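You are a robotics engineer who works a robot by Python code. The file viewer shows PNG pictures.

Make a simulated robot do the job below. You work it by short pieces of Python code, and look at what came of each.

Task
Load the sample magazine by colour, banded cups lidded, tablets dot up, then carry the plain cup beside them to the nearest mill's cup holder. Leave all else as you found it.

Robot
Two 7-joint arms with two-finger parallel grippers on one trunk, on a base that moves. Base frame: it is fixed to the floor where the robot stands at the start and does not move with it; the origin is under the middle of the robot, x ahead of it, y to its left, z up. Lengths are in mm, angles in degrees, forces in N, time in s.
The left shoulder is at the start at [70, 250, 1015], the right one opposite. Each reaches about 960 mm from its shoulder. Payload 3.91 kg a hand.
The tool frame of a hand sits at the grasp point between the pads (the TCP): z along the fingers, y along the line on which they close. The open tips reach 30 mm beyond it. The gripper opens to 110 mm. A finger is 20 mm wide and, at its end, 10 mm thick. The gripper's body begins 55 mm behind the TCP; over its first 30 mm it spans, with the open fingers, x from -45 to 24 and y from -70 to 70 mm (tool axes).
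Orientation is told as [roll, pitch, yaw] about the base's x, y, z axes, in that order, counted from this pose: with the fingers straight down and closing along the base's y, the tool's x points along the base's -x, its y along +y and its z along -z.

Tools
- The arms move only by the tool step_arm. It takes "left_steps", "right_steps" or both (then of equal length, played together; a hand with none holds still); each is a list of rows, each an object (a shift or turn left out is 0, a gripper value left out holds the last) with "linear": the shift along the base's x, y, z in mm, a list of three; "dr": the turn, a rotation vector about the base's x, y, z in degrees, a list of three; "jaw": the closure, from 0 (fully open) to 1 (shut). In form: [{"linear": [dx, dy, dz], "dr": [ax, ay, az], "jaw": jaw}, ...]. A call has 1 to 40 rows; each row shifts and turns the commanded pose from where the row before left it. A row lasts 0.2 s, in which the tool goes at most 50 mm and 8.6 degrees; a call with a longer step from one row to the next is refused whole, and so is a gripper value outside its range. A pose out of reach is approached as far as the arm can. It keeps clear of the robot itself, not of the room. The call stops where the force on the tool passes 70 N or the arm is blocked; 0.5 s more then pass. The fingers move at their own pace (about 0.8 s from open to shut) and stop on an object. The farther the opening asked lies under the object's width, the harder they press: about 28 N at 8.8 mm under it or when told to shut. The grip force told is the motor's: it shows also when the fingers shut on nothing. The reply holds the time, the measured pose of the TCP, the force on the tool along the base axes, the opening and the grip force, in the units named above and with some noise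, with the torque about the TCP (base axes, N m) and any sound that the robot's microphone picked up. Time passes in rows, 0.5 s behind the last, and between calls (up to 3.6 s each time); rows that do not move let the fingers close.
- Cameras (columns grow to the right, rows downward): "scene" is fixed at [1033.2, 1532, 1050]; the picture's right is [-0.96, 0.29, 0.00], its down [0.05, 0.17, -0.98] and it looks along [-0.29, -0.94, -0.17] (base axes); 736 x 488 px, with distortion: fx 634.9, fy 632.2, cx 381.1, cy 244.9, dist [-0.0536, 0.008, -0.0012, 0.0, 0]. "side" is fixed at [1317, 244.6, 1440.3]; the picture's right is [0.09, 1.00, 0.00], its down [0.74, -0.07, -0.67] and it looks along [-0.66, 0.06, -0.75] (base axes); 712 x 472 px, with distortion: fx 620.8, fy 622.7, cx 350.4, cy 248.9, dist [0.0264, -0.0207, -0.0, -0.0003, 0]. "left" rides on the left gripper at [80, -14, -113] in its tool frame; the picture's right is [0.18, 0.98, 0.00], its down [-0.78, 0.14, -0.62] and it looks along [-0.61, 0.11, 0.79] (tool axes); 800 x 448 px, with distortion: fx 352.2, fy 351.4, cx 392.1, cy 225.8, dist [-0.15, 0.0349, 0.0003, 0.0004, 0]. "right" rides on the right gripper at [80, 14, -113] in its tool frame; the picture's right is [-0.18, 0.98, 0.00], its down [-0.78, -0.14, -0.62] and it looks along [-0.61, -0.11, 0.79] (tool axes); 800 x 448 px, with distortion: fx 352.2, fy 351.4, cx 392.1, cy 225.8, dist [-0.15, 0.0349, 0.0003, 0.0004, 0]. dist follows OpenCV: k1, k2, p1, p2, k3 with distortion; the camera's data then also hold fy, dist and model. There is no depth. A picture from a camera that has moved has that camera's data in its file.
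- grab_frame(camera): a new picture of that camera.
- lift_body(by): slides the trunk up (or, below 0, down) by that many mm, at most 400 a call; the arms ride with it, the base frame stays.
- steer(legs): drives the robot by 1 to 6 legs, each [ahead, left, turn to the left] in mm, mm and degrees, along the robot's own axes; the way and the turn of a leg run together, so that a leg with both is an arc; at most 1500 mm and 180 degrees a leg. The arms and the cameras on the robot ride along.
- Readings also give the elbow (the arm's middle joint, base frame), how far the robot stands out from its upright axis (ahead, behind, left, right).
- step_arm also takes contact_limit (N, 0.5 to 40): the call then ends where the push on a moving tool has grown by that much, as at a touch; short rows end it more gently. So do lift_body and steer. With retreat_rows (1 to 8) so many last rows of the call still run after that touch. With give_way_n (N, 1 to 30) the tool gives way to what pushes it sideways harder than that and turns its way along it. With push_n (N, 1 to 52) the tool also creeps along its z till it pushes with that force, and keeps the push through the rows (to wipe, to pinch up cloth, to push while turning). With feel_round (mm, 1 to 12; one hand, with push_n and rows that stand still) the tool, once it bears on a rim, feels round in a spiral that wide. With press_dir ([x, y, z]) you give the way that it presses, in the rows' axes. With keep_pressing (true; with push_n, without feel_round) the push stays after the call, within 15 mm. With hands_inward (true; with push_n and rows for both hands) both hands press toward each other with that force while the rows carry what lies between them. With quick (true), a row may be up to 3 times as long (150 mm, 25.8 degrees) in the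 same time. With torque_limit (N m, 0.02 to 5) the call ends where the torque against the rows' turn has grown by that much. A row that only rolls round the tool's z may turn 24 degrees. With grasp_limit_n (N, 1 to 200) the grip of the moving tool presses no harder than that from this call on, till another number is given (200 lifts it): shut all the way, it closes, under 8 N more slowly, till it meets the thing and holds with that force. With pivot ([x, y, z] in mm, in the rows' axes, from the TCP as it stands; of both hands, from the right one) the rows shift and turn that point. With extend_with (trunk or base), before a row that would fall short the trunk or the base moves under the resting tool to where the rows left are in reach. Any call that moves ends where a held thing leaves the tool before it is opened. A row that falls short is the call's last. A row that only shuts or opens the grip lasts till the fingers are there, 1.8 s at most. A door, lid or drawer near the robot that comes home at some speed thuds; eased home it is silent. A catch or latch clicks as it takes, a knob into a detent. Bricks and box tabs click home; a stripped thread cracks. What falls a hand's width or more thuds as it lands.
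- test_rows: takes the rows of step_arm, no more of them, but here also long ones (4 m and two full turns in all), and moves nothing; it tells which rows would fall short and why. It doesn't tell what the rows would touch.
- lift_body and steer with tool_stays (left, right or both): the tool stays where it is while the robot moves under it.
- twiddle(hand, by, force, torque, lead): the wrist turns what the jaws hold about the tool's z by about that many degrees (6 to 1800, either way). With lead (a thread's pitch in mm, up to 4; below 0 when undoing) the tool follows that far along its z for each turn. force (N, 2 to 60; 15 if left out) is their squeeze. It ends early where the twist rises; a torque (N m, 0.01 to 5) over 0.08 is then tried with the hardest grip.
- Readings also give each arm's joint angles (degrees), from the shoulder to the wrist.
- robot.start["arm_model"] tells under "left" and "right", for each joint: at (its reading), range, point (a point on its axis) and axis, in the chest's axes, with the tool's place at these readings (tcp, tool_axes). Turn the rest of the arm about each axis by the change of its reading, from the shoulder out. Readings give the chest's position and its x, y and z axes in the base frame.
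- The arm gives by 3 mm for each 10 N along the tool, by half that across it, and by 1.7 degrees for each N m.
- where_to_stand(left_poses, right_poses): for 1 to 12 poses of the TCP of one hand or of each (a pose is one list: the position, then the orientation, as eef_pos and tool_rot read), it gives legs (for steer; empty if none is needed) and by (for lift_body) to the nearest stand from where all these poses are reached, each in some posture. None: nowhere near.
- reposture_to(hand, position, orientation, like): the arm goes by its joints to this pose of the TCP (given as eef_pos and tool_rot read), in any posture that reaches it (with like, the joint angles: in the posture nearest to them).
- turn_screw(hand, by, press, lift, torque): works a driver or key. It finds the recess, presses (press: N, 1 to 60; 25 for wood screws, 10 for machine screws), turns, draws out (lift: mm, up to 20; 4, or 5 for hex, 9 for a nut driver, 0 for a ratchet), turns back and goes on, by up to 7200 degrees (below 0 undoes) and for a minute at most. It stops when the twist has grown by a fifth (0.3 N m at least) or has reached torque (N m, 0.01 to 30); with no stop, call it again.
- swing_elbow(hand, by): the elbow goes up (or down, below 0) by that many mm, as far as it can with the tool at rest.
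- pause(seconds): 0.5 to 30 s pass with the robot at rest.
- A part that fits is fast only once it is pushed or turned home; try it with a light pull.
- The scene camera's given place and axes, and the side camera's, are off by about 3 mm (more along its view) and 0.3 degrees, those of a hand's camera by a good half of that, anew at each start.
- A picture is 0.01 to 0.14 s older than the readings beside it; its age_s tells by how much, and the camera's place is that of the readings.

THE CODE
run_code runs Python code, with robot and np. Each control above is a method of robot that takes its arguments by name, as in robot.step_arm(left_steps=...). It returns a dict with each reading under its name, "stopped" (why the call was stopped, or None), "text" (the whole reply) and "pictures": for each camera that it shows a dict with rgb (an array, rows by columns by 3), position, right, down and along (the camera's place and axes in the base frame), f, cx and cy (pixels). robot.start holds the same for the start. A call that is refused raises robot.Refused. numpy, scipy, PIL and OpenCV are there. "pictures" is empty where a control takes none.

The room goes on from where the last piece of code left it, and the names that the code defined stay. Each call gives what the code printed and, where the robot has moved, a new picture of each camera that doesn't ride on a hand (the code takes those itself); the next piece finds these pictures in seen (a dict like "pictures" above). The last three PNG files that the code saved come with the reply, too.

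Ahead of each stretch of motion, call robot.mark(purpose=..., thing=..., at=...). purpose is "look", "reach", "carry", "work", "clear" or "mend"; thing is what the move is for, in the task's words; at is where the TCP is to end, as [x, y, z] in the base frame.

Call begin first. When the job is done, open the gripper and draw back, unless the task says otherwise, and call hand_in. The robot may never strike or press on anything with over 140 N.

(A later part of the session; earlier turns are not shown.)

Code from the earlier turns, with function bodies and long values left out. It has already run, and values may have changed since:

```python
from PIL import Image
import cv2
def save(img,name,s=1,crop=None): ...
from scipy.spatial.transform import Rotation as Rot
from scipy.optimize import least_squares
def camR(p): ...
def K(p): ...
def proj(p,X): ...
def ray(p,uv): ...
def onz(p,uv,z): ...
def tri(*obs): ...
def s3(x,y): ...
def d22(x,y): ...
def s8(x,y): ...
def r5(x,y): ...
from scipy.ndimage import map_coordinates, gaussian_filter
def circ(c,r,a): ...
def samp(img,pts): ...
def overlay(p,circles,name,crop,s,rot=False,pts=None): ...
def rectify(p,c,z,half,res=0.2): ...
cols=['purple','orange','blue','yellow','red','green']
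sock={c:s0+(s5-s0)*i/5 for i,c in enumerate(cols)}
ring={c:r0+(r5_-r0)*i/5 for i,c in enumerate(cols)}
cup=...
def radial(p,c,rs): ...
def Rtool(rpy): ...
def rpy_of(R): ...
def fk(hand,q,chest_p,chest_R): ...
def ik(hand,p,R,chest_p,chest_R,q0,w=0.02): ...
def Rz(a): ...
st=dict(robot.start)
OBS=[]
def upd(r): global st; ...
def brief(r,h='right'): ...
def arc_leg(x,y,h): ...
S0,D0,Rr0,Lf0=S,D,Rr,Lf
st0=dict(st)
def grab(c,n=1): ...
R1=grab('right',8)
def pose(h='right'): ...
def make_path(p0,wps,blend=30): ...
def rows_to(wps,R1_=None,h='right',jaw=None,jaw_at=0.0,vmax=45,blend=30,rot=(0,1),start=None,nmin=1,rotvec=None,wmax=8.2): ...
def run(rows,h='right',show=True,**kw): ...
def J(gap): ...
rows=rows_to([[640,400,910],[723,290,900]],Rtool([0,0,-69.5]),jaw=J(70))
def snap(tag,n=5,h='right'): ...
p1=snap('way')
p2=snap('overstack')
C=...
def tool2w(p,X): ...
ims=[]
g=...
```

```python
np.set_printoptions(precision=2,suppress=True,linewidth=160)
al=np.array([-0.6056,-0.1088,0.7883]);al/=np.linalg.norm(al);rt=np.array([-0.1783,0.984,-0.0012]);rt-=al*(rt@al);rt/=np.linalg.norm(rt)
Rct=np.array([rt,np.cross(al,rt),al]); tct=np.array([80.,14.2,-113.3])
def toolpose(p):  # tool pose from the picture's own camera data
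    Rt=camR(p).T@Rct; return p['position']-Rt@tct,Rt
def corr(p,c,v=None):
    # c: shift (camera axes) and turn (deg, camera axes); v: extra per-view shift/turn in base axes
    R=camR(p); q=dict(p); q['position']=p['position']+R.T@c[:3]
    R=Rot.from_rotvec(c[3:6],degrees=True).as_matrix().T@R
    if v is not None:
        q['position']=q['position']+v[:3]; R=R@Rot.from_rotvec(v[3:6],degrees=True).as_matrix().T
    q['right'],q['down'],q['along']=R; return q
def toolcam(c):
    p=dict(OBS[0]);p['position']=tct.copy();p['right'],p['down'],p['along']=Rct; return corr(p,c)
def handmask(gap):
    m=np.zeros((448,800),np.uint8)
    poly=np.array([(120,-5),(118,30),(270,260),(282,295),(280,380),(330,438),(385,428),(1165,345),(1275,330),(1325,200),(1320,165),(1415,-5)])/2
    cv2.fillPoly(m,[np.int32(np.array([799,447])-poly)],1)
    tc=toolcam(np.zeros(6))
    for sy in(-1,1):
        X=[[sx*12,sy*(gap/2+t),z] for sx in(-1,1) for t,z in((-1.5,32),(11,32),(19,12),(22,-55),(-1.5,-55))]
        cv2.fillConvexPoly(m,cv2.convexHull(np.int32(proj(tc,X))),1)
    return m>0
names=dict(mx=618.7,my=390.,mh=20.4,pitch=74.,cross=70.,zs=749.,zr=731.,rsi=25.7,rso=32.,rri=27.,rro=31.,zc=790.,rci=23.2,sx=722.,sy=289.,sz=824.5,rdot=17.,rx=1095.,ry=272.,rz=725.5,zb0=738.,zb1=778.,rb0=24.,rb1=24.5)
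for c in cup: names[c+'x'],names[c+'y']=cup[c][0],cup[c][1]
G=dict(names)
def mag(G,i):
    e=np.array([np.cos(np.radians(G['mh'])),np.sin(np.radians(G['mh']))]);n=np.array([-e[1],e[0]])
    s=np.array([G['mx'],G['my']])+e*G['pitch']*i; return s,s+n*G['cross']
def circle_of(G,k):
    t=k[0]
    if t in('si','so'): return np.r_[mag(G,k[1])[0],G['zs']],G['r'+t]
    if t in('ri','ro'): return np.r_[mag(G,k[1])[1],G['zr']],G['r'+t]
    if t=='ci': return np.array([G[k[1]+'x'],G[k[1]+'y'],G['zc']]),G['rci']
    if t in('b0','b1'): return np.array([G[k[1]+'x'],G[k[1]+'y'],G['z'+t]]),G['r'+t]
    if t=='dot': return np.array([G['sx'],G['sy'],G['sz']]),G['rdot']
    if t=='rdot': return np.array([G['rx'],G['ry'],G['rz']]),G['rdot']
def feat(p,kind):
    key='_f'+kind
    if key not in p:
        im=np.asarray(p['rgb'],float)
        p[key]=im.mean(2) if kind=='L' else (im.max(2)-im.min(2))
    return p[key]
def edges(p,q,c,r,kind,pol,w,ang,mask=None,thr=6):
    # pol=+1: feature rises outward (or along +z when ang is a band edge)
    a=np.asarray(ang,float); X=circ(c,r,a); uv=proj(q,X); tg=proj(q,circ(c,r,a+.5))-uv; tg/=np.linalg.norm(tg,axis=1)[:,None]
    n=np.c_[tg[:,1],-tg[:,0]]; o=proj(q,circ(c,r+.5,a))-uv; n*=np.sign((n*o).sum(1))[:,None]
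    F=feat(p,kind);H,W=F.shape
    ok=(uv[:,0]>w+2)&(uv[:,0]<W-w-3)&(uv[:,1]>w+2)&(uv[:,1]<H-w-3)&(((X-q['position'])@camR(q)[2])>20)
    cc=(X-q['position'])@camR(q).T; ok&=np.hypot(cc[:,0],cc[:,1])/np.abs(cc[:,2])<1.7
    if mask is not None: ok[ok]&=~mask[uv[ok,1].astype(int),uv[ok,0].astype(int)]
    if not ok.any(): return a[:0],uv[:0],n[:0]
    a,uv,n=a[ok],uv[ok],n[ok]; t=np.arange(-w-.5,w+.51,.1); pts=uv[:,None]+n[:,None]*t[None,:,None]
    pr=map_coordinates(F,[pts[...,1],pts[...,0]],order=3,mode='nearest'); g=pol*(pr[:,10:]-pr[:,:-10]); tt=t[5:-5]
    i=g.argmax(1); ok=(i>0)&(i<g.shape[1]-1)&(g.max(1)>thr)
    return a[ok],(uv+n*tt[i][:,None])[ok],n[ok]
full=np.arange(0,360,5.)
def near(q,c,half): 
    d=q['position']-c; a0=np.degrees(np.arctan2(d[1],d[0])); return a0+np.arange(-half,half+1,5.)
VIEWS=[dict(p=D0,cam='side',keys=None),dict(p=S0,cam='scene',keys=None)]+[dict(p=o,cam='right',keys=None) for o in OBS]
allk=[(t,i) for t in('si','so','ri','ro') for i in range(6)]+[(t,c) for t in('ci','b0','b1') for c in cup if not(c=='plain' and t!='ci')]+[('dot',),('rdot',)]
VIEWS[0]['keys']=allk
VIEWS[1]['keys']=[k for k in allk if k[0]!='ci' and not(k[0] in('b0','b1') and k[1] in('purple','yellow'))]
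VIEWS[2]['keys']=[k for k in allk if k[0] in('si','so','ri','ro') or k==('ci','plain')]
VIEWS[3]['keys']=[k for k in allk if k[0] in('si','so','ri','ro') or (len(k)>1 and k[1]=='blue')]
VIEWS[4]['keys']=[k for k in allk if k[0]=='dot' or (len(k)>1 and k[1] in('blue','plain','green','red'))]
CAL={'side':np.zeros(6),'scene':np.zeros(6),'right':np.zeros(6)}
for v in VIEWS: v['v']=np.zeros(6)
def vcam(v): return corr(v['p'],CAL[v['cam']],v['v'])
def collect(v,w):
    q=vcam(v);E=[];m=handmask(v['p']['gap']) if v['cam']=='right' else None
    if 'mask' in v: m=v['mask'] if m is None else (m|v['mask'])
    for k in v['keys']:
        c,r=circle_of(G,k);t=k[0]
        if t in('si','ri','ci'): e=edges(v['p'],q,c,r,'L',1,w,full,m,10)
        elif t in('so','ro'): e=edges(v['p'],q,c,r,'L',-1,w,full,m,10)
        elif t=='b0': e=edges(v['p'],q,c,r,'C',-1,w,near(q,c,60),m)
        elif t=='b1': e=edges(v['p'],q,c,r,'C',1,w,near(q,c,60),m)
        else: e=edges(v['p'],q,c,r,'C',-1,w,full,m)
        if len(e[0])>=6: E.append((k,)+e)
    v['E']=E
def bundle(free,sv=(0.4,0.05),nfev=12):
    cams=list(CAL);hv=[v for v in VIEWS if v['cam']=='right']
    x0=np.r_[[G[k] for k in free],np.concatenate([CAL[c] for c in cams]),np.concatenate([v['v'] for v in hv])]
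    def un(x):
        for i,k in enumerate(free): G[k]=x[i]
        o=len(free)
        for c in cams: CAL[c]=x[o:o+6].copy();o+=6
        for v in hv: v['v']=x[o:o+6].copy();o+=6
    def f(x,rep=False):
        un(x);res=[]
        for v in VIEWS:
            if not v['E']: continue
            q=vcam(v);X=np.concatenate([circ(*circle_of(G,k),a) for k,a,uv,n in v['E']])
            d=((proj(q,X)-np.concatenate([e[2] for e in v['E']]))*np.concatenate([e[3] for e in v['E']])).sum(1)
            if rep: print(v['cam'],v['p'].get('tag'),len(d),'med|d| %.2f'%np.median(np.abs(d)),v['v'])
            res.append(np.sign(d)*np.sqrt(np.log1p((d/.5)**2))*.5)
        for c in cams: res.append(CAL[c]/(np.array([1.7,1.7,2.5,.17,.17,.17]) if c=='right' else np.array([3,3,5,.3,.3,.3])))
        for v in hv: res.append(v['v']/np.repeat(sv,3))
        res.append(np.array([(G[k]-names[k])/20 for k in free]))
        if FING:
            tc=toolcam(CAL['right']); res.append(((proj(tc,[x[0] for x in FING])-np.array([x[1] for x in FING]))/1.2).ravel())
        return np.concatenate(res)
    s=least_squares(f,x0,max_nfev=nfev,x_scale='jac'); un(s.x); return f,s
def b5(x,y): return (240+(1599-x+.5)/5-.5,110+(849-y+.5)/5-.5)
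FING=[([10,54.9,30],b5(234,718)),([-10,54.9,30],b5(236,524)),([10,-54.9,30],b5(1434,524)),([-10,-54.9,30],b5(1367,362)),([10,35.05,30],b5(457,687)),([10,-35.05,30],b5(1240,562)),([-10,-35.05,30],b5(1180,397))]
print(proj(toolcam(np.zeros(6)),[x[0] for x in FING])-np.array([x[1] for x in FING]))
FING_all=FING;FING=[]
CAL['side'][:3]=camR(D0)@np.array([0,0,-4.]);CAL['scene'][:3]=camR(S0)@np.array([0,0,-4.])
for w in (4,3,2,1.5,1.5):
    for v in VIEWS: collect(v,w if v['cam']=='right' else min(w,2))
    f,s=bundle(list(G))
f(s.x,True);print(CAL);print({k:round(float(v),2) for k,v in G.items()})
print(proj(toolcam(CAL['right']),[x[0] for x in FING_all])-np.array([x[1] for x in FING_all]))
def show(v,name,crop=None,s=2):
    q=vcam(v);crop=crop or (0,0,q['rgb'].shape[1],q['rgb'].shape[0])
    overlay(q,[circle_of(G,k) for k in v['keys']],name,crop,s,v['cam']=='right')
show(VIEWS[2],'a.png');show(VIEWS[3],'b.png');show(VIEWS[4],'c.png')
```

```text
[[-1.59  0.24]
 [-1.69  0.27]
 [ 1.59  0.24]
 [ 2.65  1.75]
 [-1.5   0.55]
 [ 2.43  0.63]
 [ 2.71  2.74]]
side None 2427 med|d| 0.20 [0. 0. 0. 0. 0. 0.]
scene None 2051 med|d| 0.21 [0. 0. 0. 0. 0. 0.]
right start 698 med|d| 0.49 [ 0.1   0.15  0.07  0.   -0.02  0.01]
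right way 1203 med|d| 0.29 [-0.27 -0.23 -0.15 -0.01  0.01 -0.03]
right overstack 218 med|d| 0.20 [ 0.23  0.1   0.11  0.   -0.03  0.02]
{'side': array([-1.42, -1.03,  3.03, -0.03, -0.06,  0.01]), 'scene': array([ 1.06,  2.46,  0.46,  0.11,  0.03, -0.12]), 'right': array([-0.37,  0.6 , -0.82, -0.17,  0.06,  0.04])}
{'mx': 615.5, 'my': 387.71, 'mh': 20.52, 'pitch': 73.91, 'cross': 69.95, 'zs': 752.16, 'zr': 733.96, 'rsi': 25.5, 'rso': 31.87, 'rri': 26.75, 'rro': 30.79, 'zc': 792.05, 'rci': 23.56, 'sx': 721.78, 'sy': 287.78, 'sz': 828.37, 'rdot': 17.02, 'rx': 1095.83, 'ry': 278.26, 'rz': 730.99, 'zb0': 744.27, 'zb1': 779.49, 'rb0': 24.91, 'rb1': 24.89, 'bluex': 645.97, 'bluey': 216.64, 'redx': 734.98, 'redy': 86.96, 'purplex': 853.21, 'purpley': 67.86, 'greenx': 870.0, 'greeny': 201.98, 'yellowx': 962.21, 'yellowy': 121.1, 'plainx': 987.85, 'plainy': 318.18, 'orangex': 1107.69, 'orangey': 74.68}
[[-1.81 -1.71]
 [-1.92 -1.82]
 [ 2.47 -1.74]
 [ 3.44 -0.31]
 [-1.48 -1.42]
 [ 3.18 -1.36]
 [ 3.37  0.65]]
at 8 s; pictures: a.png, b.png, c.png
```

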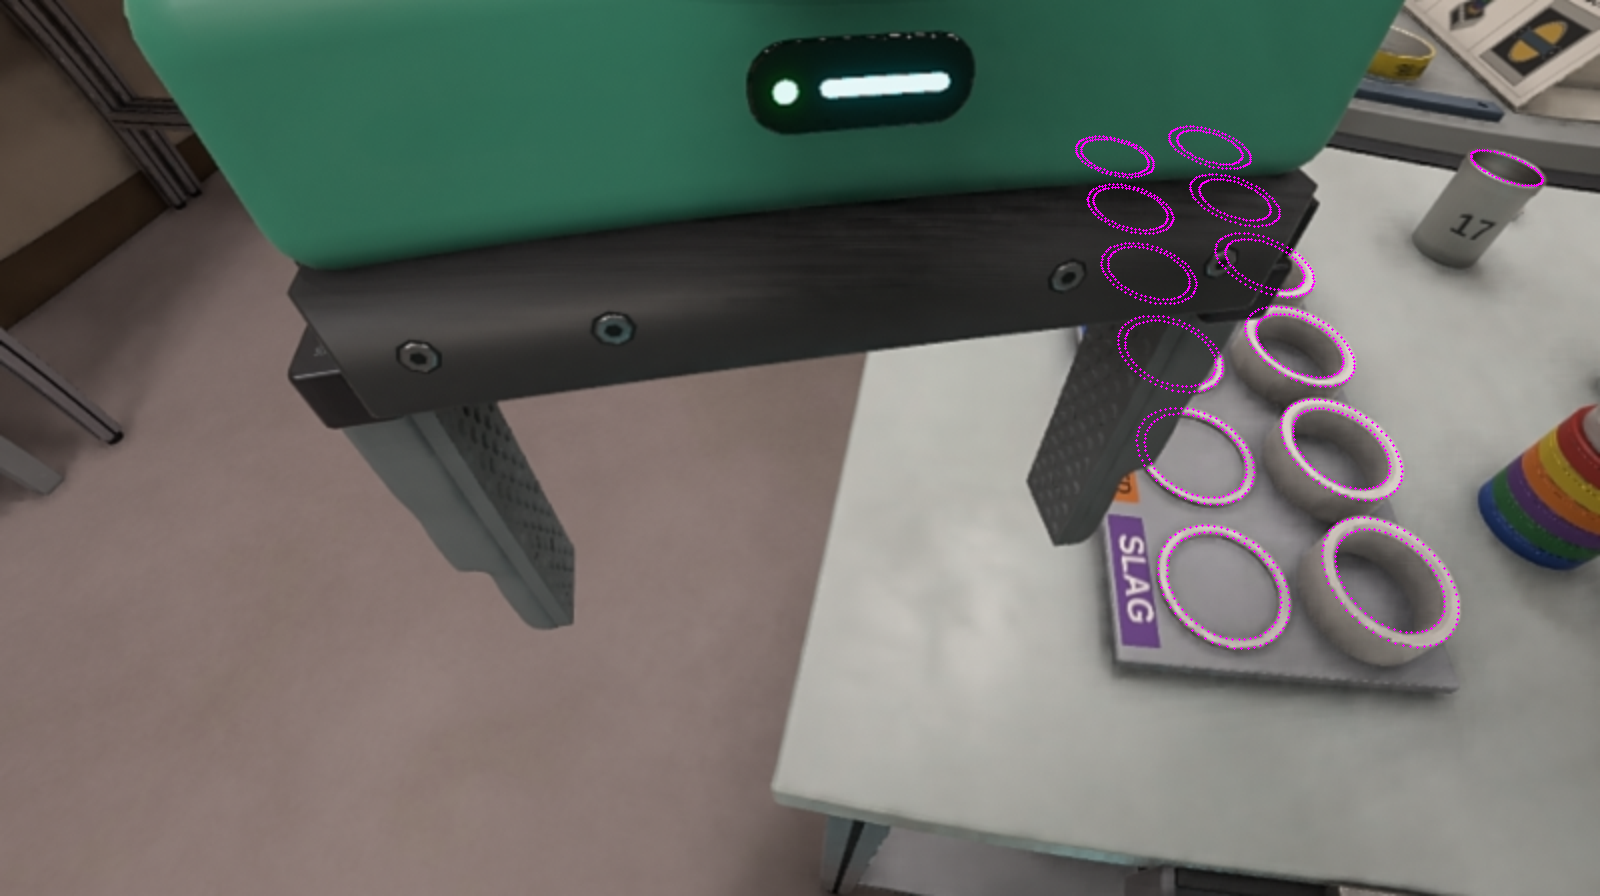

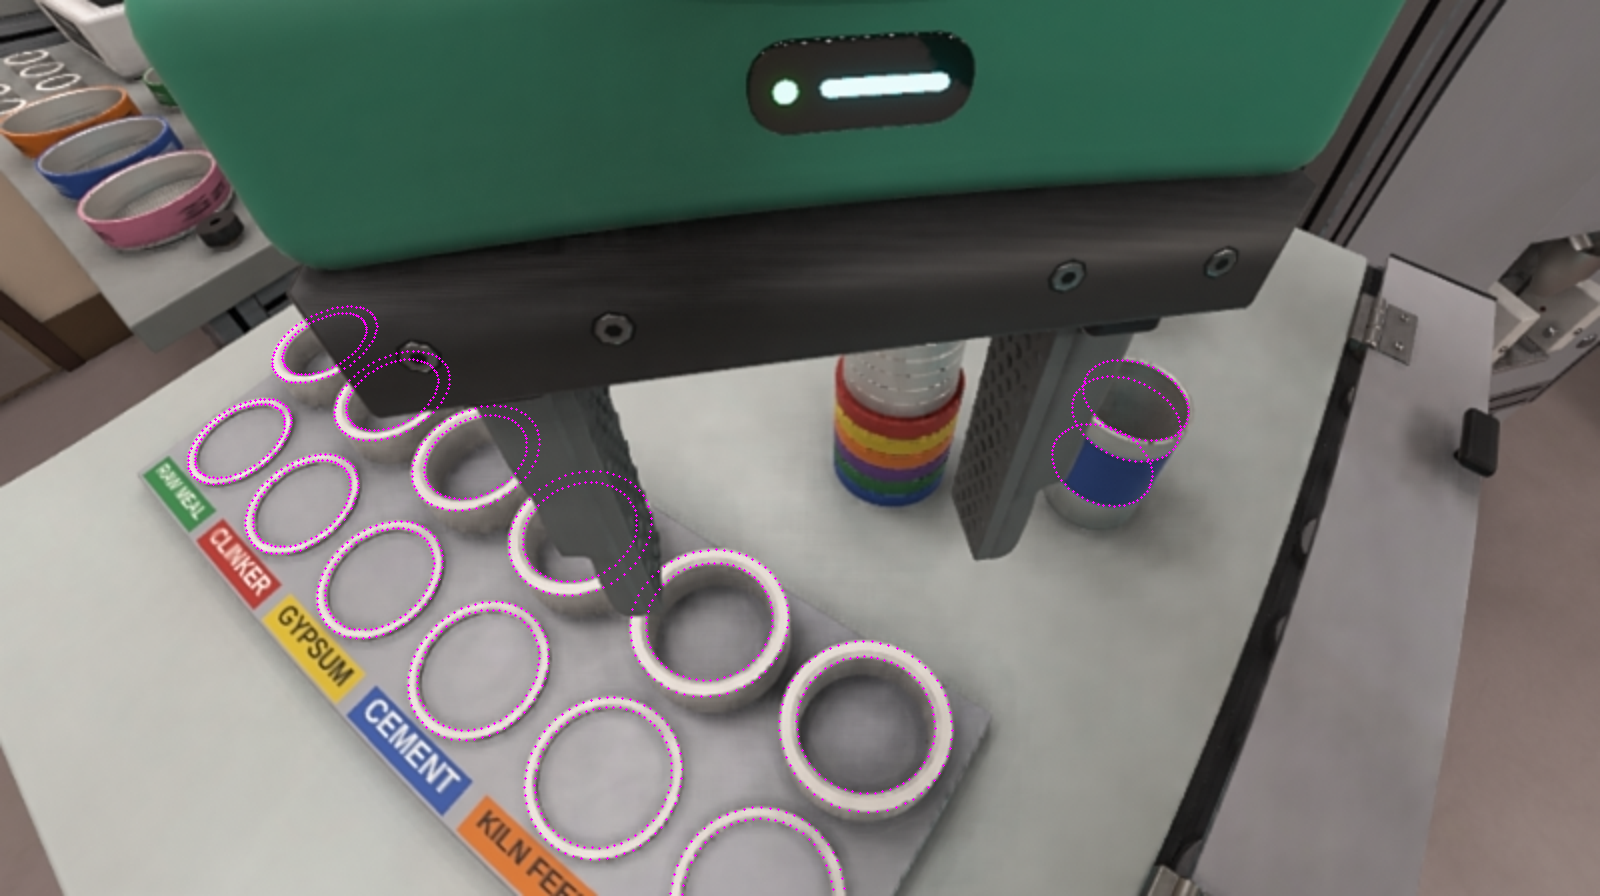

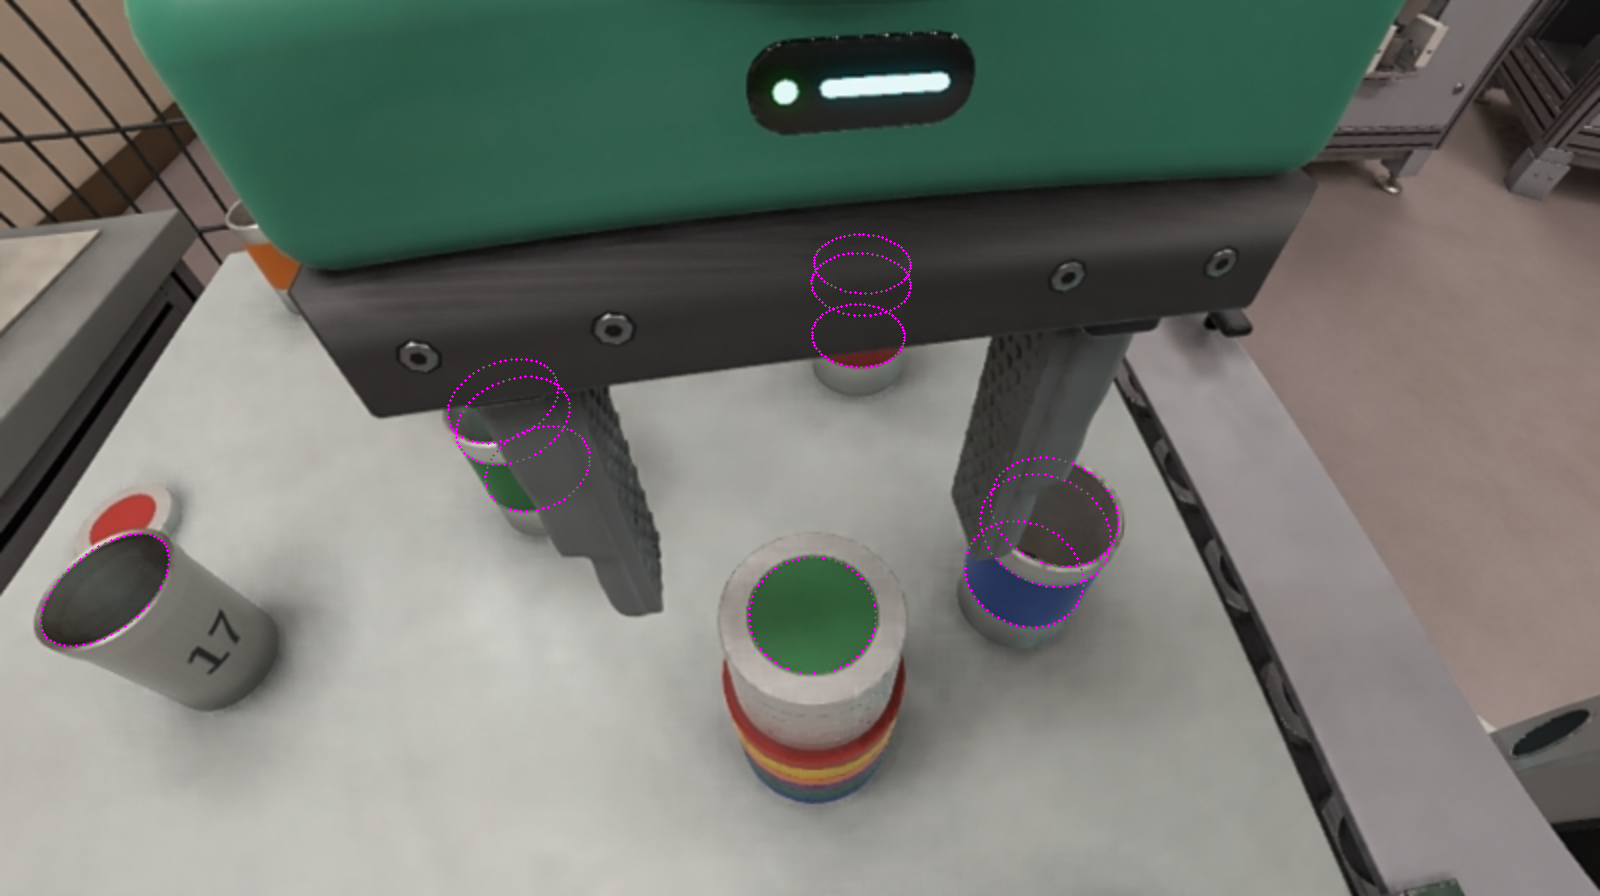

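```python
q=vcam(VIEWS[4]);qs=vcam(VIEWS[1]);qd=vcam(VIEWS[0]);qw=vcam(VIEWS[3])
sc=np.array([G['sx'],G['sy'],G['sz']])
rs=np.arange(23,28,.25);print(rs);print(radial(q,sc,rs).round(0))
def unwrap(q,c,r,z0,z1,half=70,res=.2):
    d=q['position'][:2]-c[:2];a0=np.arctan2(d[1],d[0]);a=a0+np.radians(np.linspace(-half,half,240));z=np.arange(z1,z0,-res)
    Aa,Z=np.meshgrid(a,z);W=np.c_[c[0]+r*np.cos(Aa.ravel()),c[1]+r*np.sin(Aa.ravel()),Z.ravel()]
    uv=proj(q,W).astype(np.float32).reshape(len(z),len(a),2)
    return cv2.remap(np.asarray(q['rgb'],np.float32),uv[...,0],uv[...,1],cv2.INTER_CUBIC)
ims=[]
for qq,r in ((qs,28),(qd,28),(qw,28),(vcam(VIEWS[2]),28),(qs,25),(qd,25),(qw,25)):
    ims.append(np.clip(unwrap(qq,sc,r,710,835,res=.125),0,255).astype(np.uint8))
im=np.ascontiguousarray(np.hstack(ims))
for z in range(710,836,5):
    y=int((835-z)/.125)
    for x in range(0,im.shape[1],240): cv2.line(im,(x,y),(x+14,y),(0,255,255),1)
    cv2.putText(im,str(z),(16,y+4),0,.45,(0,0,0),1);cv2.putText(im,str(z),(976,y+4),0,.45,(0,0,0),1)
Image.fromarray(im).save('a.png')
C=[([G['plainx'],G['plainy'],720],24),([G['plainx'],G['plainy'],792],25.5),([G['bluex'],G['bluey'],720],24),([G['bluex'],G['bluey'],792],25.5),([G['rx'],G['ry'],G['rz']],17)]
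overlay(q,C,'b.png',(650,70,800,220),7,True);overlay(q,C,'c.png',(220,110,340,230),8,True)
```

```text
[23.   23.25 23.5  23.75 24.   24.25 24.5  24.75 25.   25.25 25.5  25.75 26.   26.25 26.5  26.75 27.   27.25 27.5  27.75]
[159. 159. 160. 160. 160. 160. 158. 155. 149. 144. 143. 145. 147. 148. 148. 147. 146. 145. 145. 144.]
at 8 s; pictures: a.png, b.png, c.png
```

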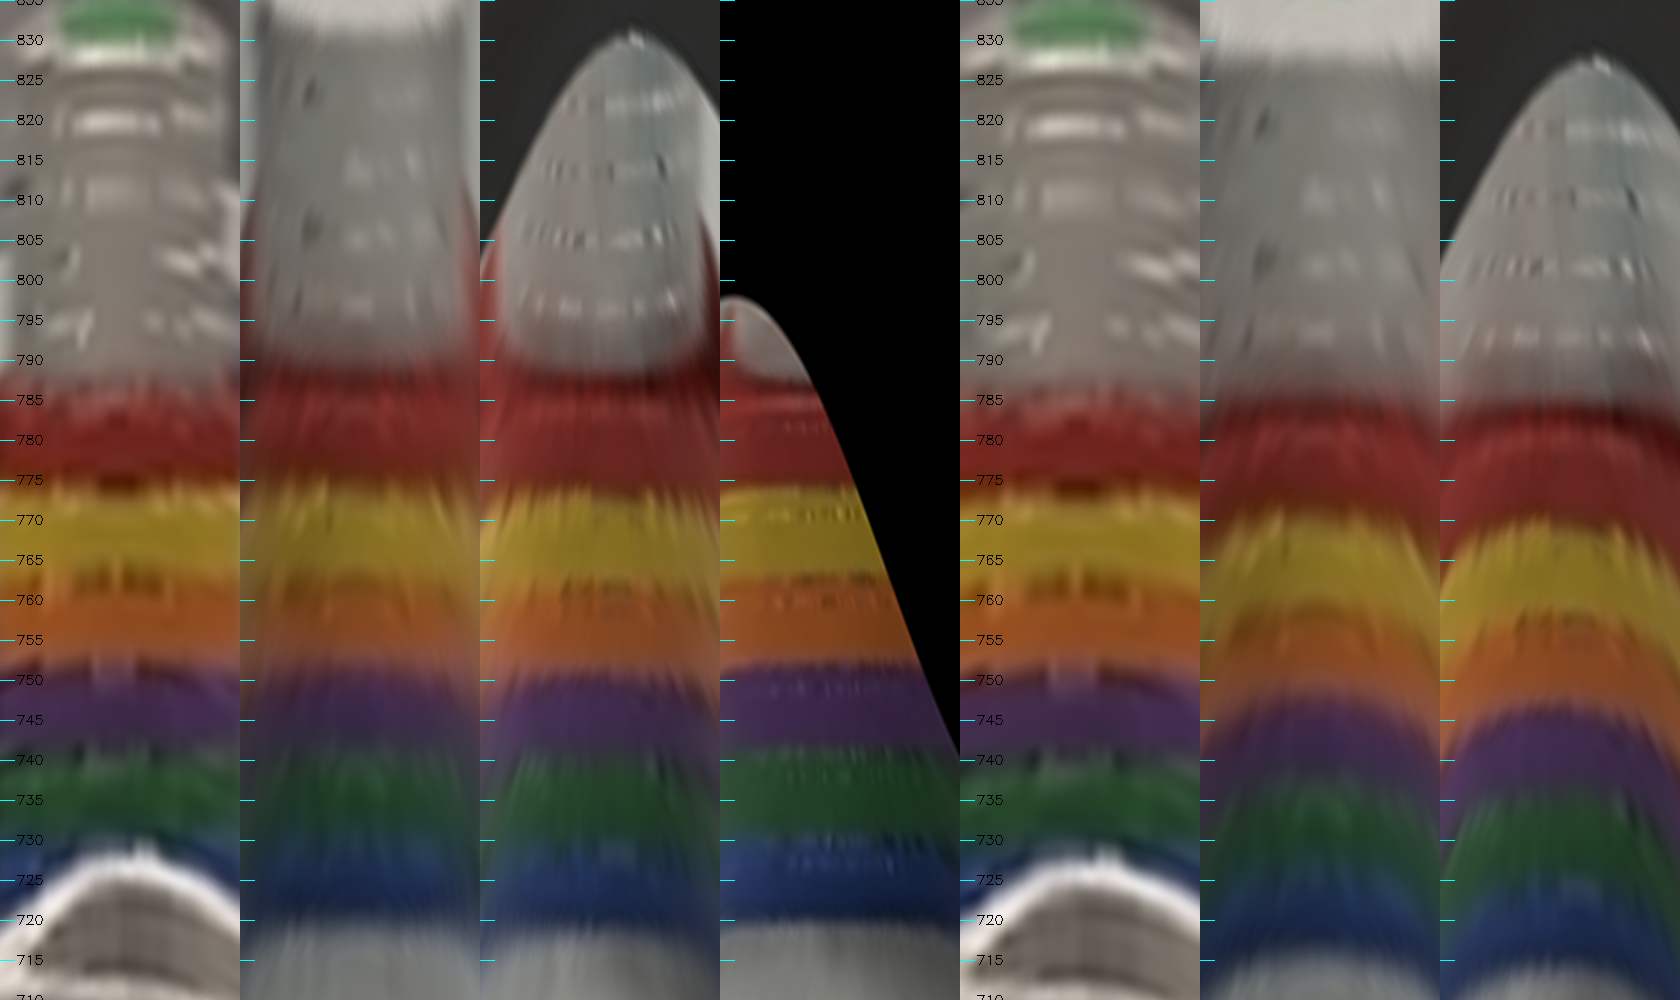

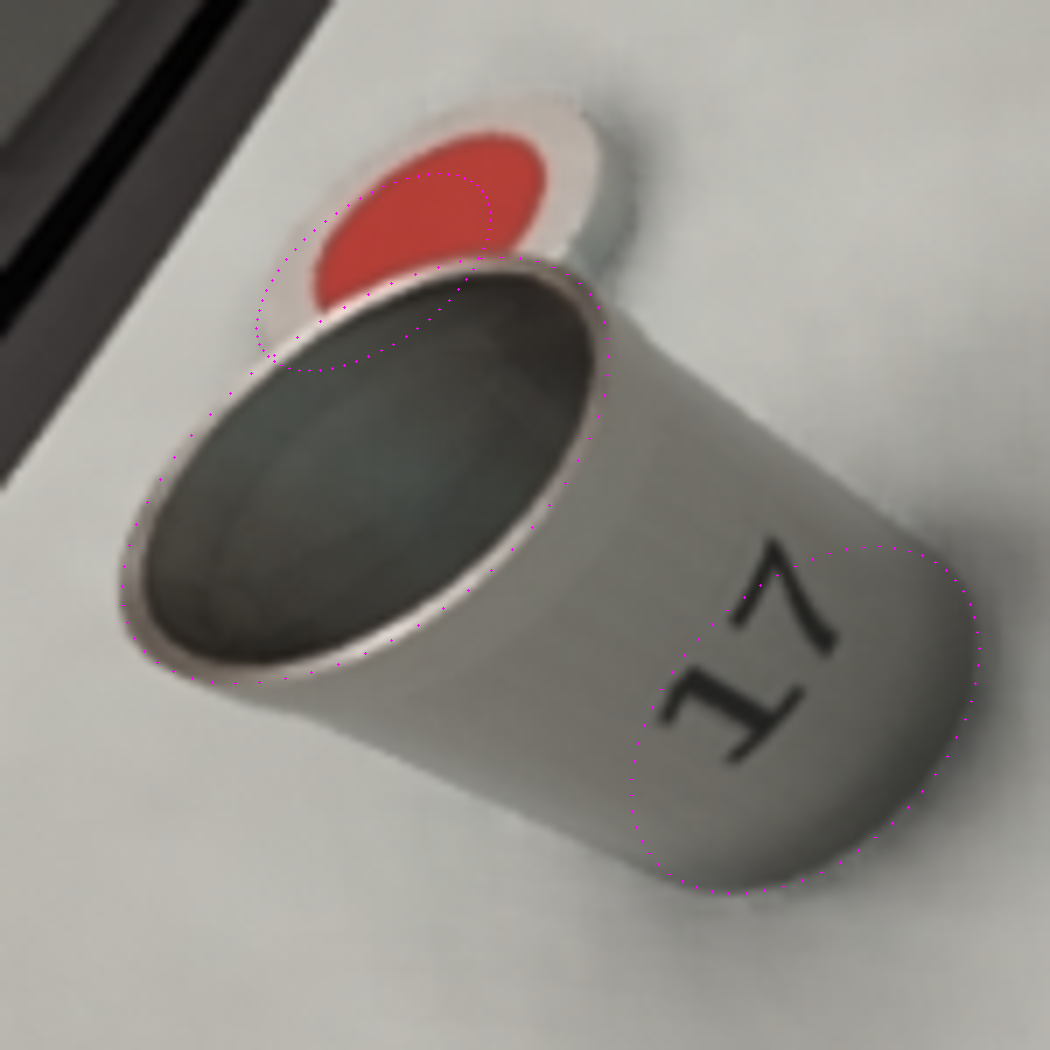

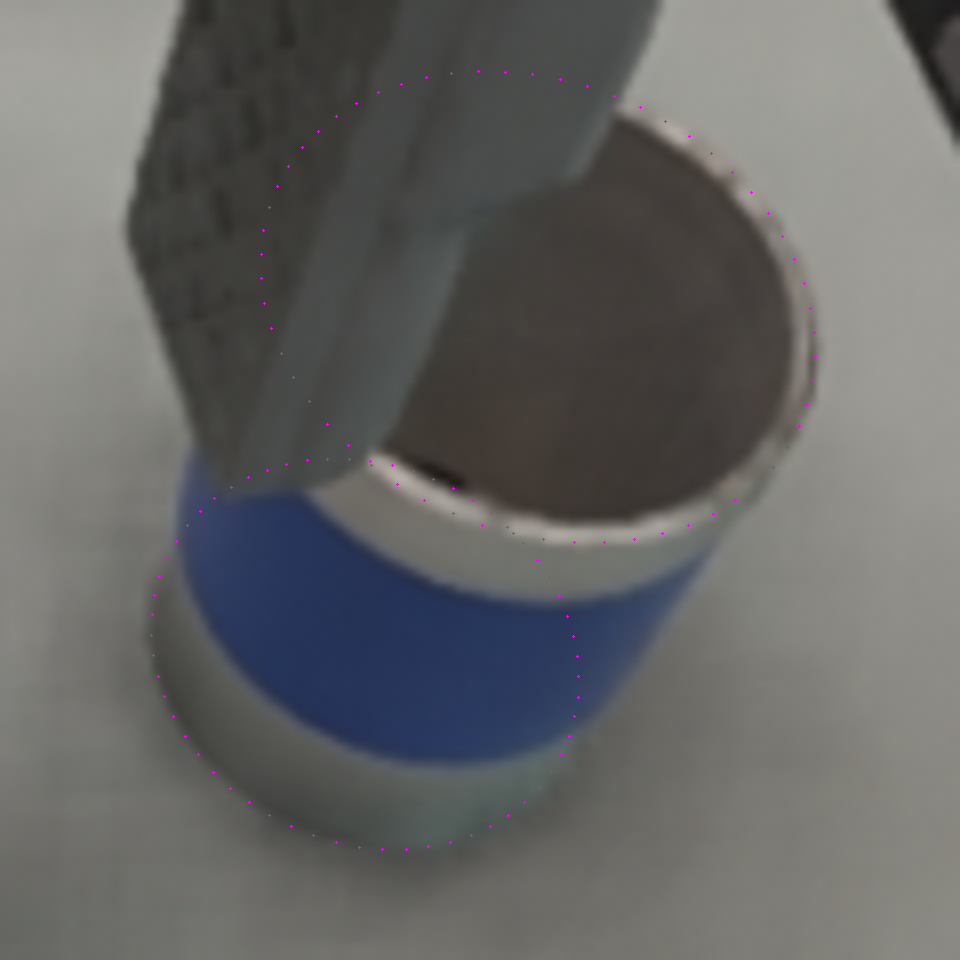

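```python
def ff(x): return (proj(toolcam(CAL['right']),[np.array(a)+[x[0],x[1]+np.sign(a[1])*x[3],x[2]] for a,b in FING_all])-np.array([b for a,b in FING_all])).ravel()
s=least_squares(lambda x:np.r_[ff(x),x[2]/1.,x[3]/1.],np.zeros(4));print('finger offs',s.x,ff(s.x))
G['rz']=728.3; names['rz']=728.3
G['rx'],G['ry']=1096.5,270
VIEWS[4]['keys'].append(('rdot',))
FREE=[k for k in G if k!='rz']
for w in (3,2,1.5):
    for v in VIEWS: collect(v,w if v['cam']=='right' else min(w,2))
    f,s=bundle(FREE)
print(CAL);print({k:round(float(v),2) for k,v in G.items()})
def pose(h='right'):
    if h=='right': return toolpose(robot.grab_frame(camera='right')['pictures']['right'])
    return np.array(st[h+'_eef_pos'],float),Rtool(st[h+'_tool_rot'])
def where(h='right'):
    p,R=pose(h); print('   true',p,rpy_of(R),'tip',p+30*R[:,2]); return p,R
where()
YT=-69.5; RT=Rtool([0,0,YT])
tgt=np.array([G['sx'],G['sy'],853.3])
robot.mark(purpose='reach',thing='green tablet',at=tgt.tolist())
run(rows_to([tgt],RT,vmax=20,jaw=J(62)))
where()
p=snap('at green tab'); S3=grab('scene',5)
save(p['rgb'][::-1,::-1],'a.png',4,(240,150,560,380)); save(S3['rgb'],'b.png',10,(310,205,400,295))
```

```text
finger offs [-0.5  -0.5  -0.    1.19] [-0.29 -0.9  -0.51 -1.12 -0.4  -0.25  0.69  0.98  0.12 -0.63  0.08  0.17  0.42  1.98]
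{'side': array([-1.23, -0.82,  2.95, -0.03, -0.06, -0.01]), 'scene': array([ 0.69,  2.6 ,  0.68,  0.1 ,  0.05, -0.14]), 'right': array([-0.29,  0.42, -0.76, -0.18,  0.07,  0.02])}
{'mx': 615.51, 'my': 387.78, 'mh': 20.53, 'pitch': 73.92, 'cross': 69.96, 'zs': 751.9, 'zr': 733.73, 'rsi': 25.51, 'rso': 31.88, 'rri': 26.75, 'rro': 30.8, 'zc': 791.86, 'rci': 23.56, 'sx': 721.94, 'sy': 287.76, 'sz': 828.0, 'rdot': 17.09, 'rx': 1096.0, 'ry': 269.5, 'rz': 728.3, 'zb0': 743.95, 'zb1': 779.13, 'rb0': 24.86, 'rb1': 24.8, 'bluex': 646.04, 'bluey': 216.65, 'redx': 735.15, 'redy': 86.99, 'purplex': 853.41, 'purpley': 67.92, 'greenx': 870.15, 'greeny': 202.07, 'yellowx': 962.43, 'yellowy': 121.2, 'plainx': 988.01, 'plainy': 318.32, 'orangex': 1107.52, 'orangey': 75.51}
   true [721.12 286.61 889.87] [  0.1   -0.28 -69.26] tip [721.22 286.49 859.87]
t 8.7 stop None | right [724.3, 289.2, 852.2] [-0.3, 0.0, -69.2] F [0.4, 0.6, -0.5] gap 62.0 0.0 elbow [712.4, -78.0, 1012.7] q [83.4, 74.0, -78.4, 126.8, -88.2, 95.3, -19.2]
   > right joints allow a turn about the tool's z of: [190.0, -150.0]
   true [723.1  289.   852.45] [ -0.25   0.01 -69.24] tip [722.98 288.96 822.45]
at 9 s; pictures: scene, side, a.png, b.png
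```

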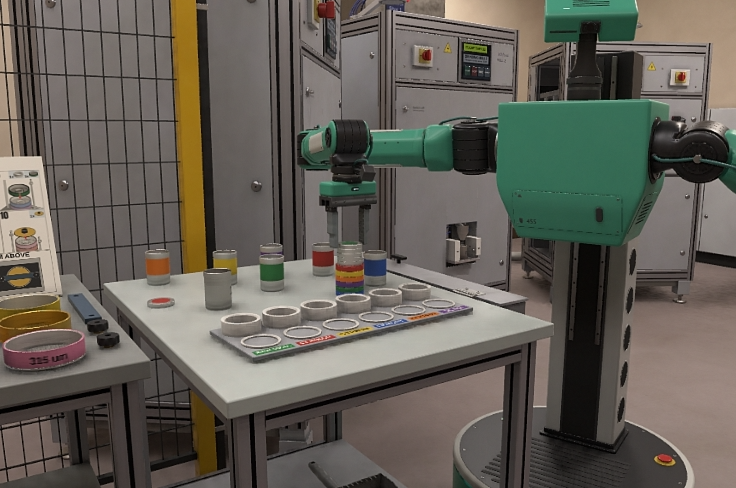

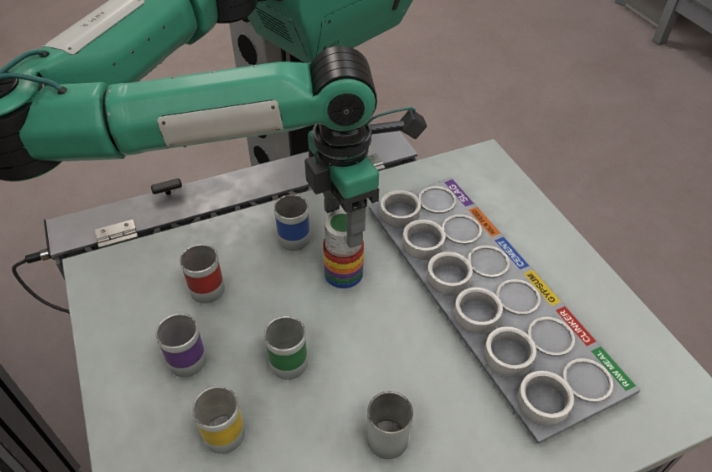

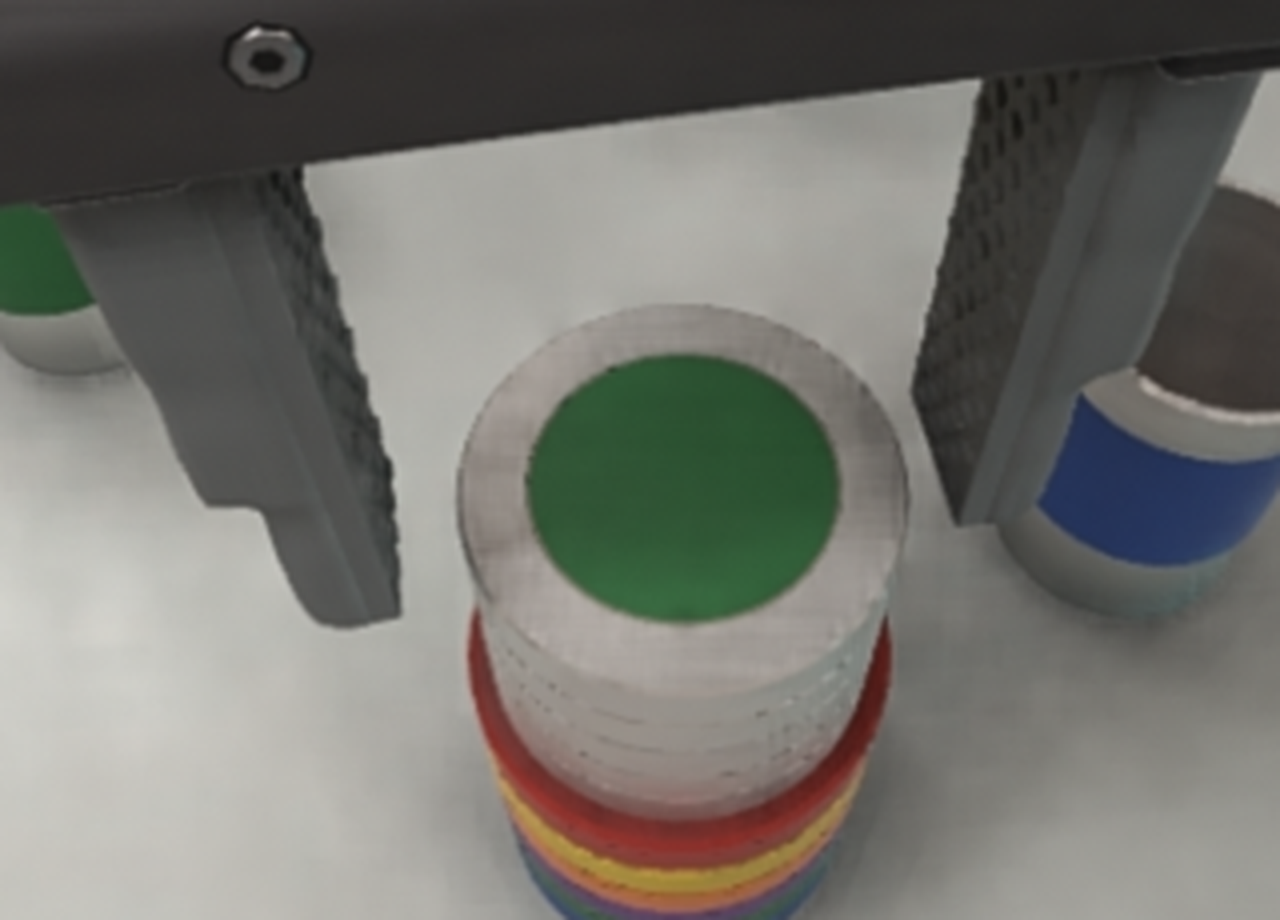

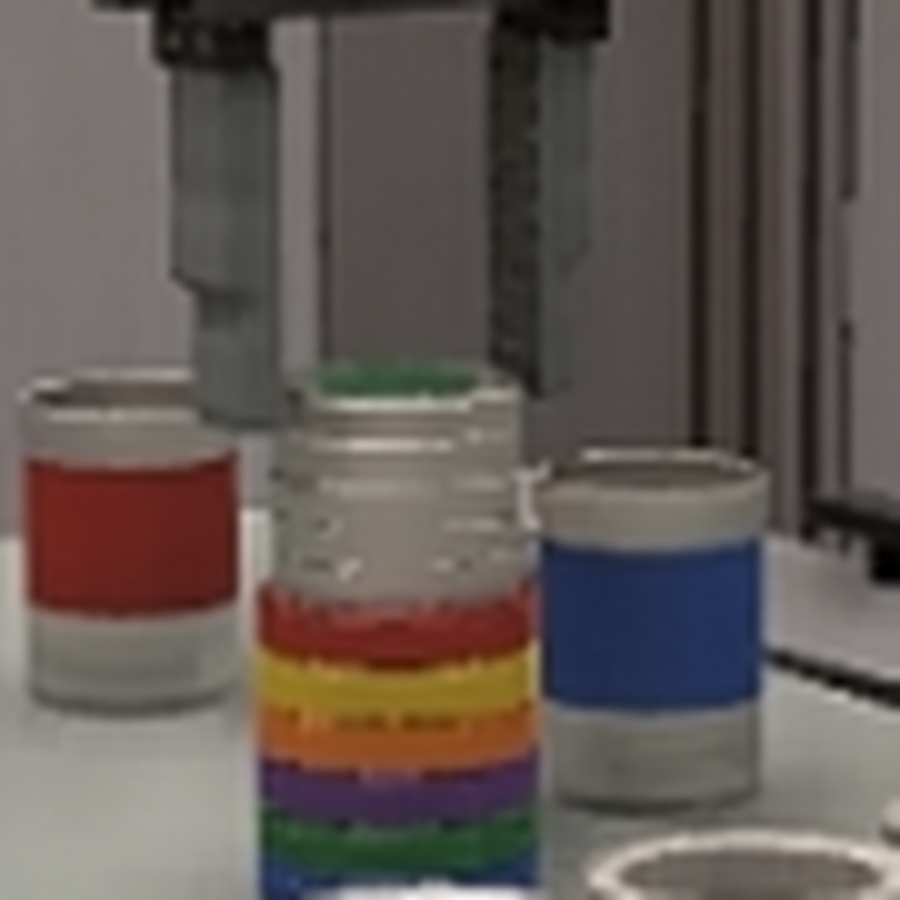

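```python
LOG=[]
_run=run
def run(rows,h='right',show=True,**kw):
    a=pose(h); r=_run(rows,h,show,**kw); b=pose(h)
    LOG.append((h,np.sum([x.get('linear',[0,0,0]) for x in rows],0),a,b,r['stopped'],r[h+'_joint angles'])); return r
FO=np.array([-0.5,-0.5,0])  # middle of the fingers in the camera-derived tool frame
p,R=pose(); d=np.array([G['sx'],G['sy'],853.0])-(p+R@FO)
r=run([{'linear':d.tolist()},{'jaw':1.0}],grasp_limit_n=14)
where()
def fit_circle(q,c,r,kind,pol,free='xy',ws=(5,3,1.5),mask=None,ang=None,thr=6):
    c=np.array(c,float); r=float(r)
    for w in ws:
        a,uv,n=edges(q,q,c,r,kind,pol,w,full if ang is None else ang,mask,thr)
        if len(a)<6: return None,None,0,9
        idx=['xyzr'.index(k) for k in free]
        def f(x):
            y=np.r_[c,r];y[idx]=x; return ((proj(q,circ(y[:3],y[3],a))-uv)*n).sum(1)
        s=least_squares(f,np.r_[c,r][idx],loss='cauchy',f_scale=.5);y=np.r_[c,r];y[idx]=s.x;c,r=y[:3],y[3]
    return c,r,len(a),float(np.median(np.abs(s.fun)))
def hcam(p): return corr(p,CAL['right'])
def tcam(p):
    q=dict(p);t=toolcam(CAL['right'])
    for k in('position','right','down','along'): q[k]=t[k]
    return q
def dot_in_world(p,guess,free='xyz'):
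    q=hcam(p); return fit_circle(q,guess,G['rdot'],'C',-1,free,mask=handmask(p['gap']))
pa=OBS[-1]; print('before',dot_in_world(pa,[G['sx'],G['sy'],G['sz']]))
pb=snap('grip green'); print('after',dot_in_world(pb,[G['sx'],G['sy'],G['sz']]))
save(pb['rgb'][::-1,::-1],'a.png',4,(240,150,560,380))
```

```text
t 9.6 stop None | right [721.5, 288.4, 853.8] [-0.3, -0.2, -69.6] F [-0.5, -0.3, -0.7] gap 50.6 9.6 elbow [711.1, -80.8, 1013.1] q [83.4, 74.1, -78.3, 127.2, -88.0, 95.5, -18.7]
   > right joints allow a turn about the tool's z of: [190.0, -150.0]
   true [722.11 286.78 854.62] [ -0.34  -0.09 -69.53] tip [721.96 286.67 824.62]
before (array([721.32, 289.32, 828.14]), np.float64(17.093323582219146), 71, 0.3006802913403635)
after (array([721.48, 288.41, 830.18]), np.float64(17.093323582219146), 72, 0.3059082821741905)
at 10 s; pictures: scene, side, a.png
```

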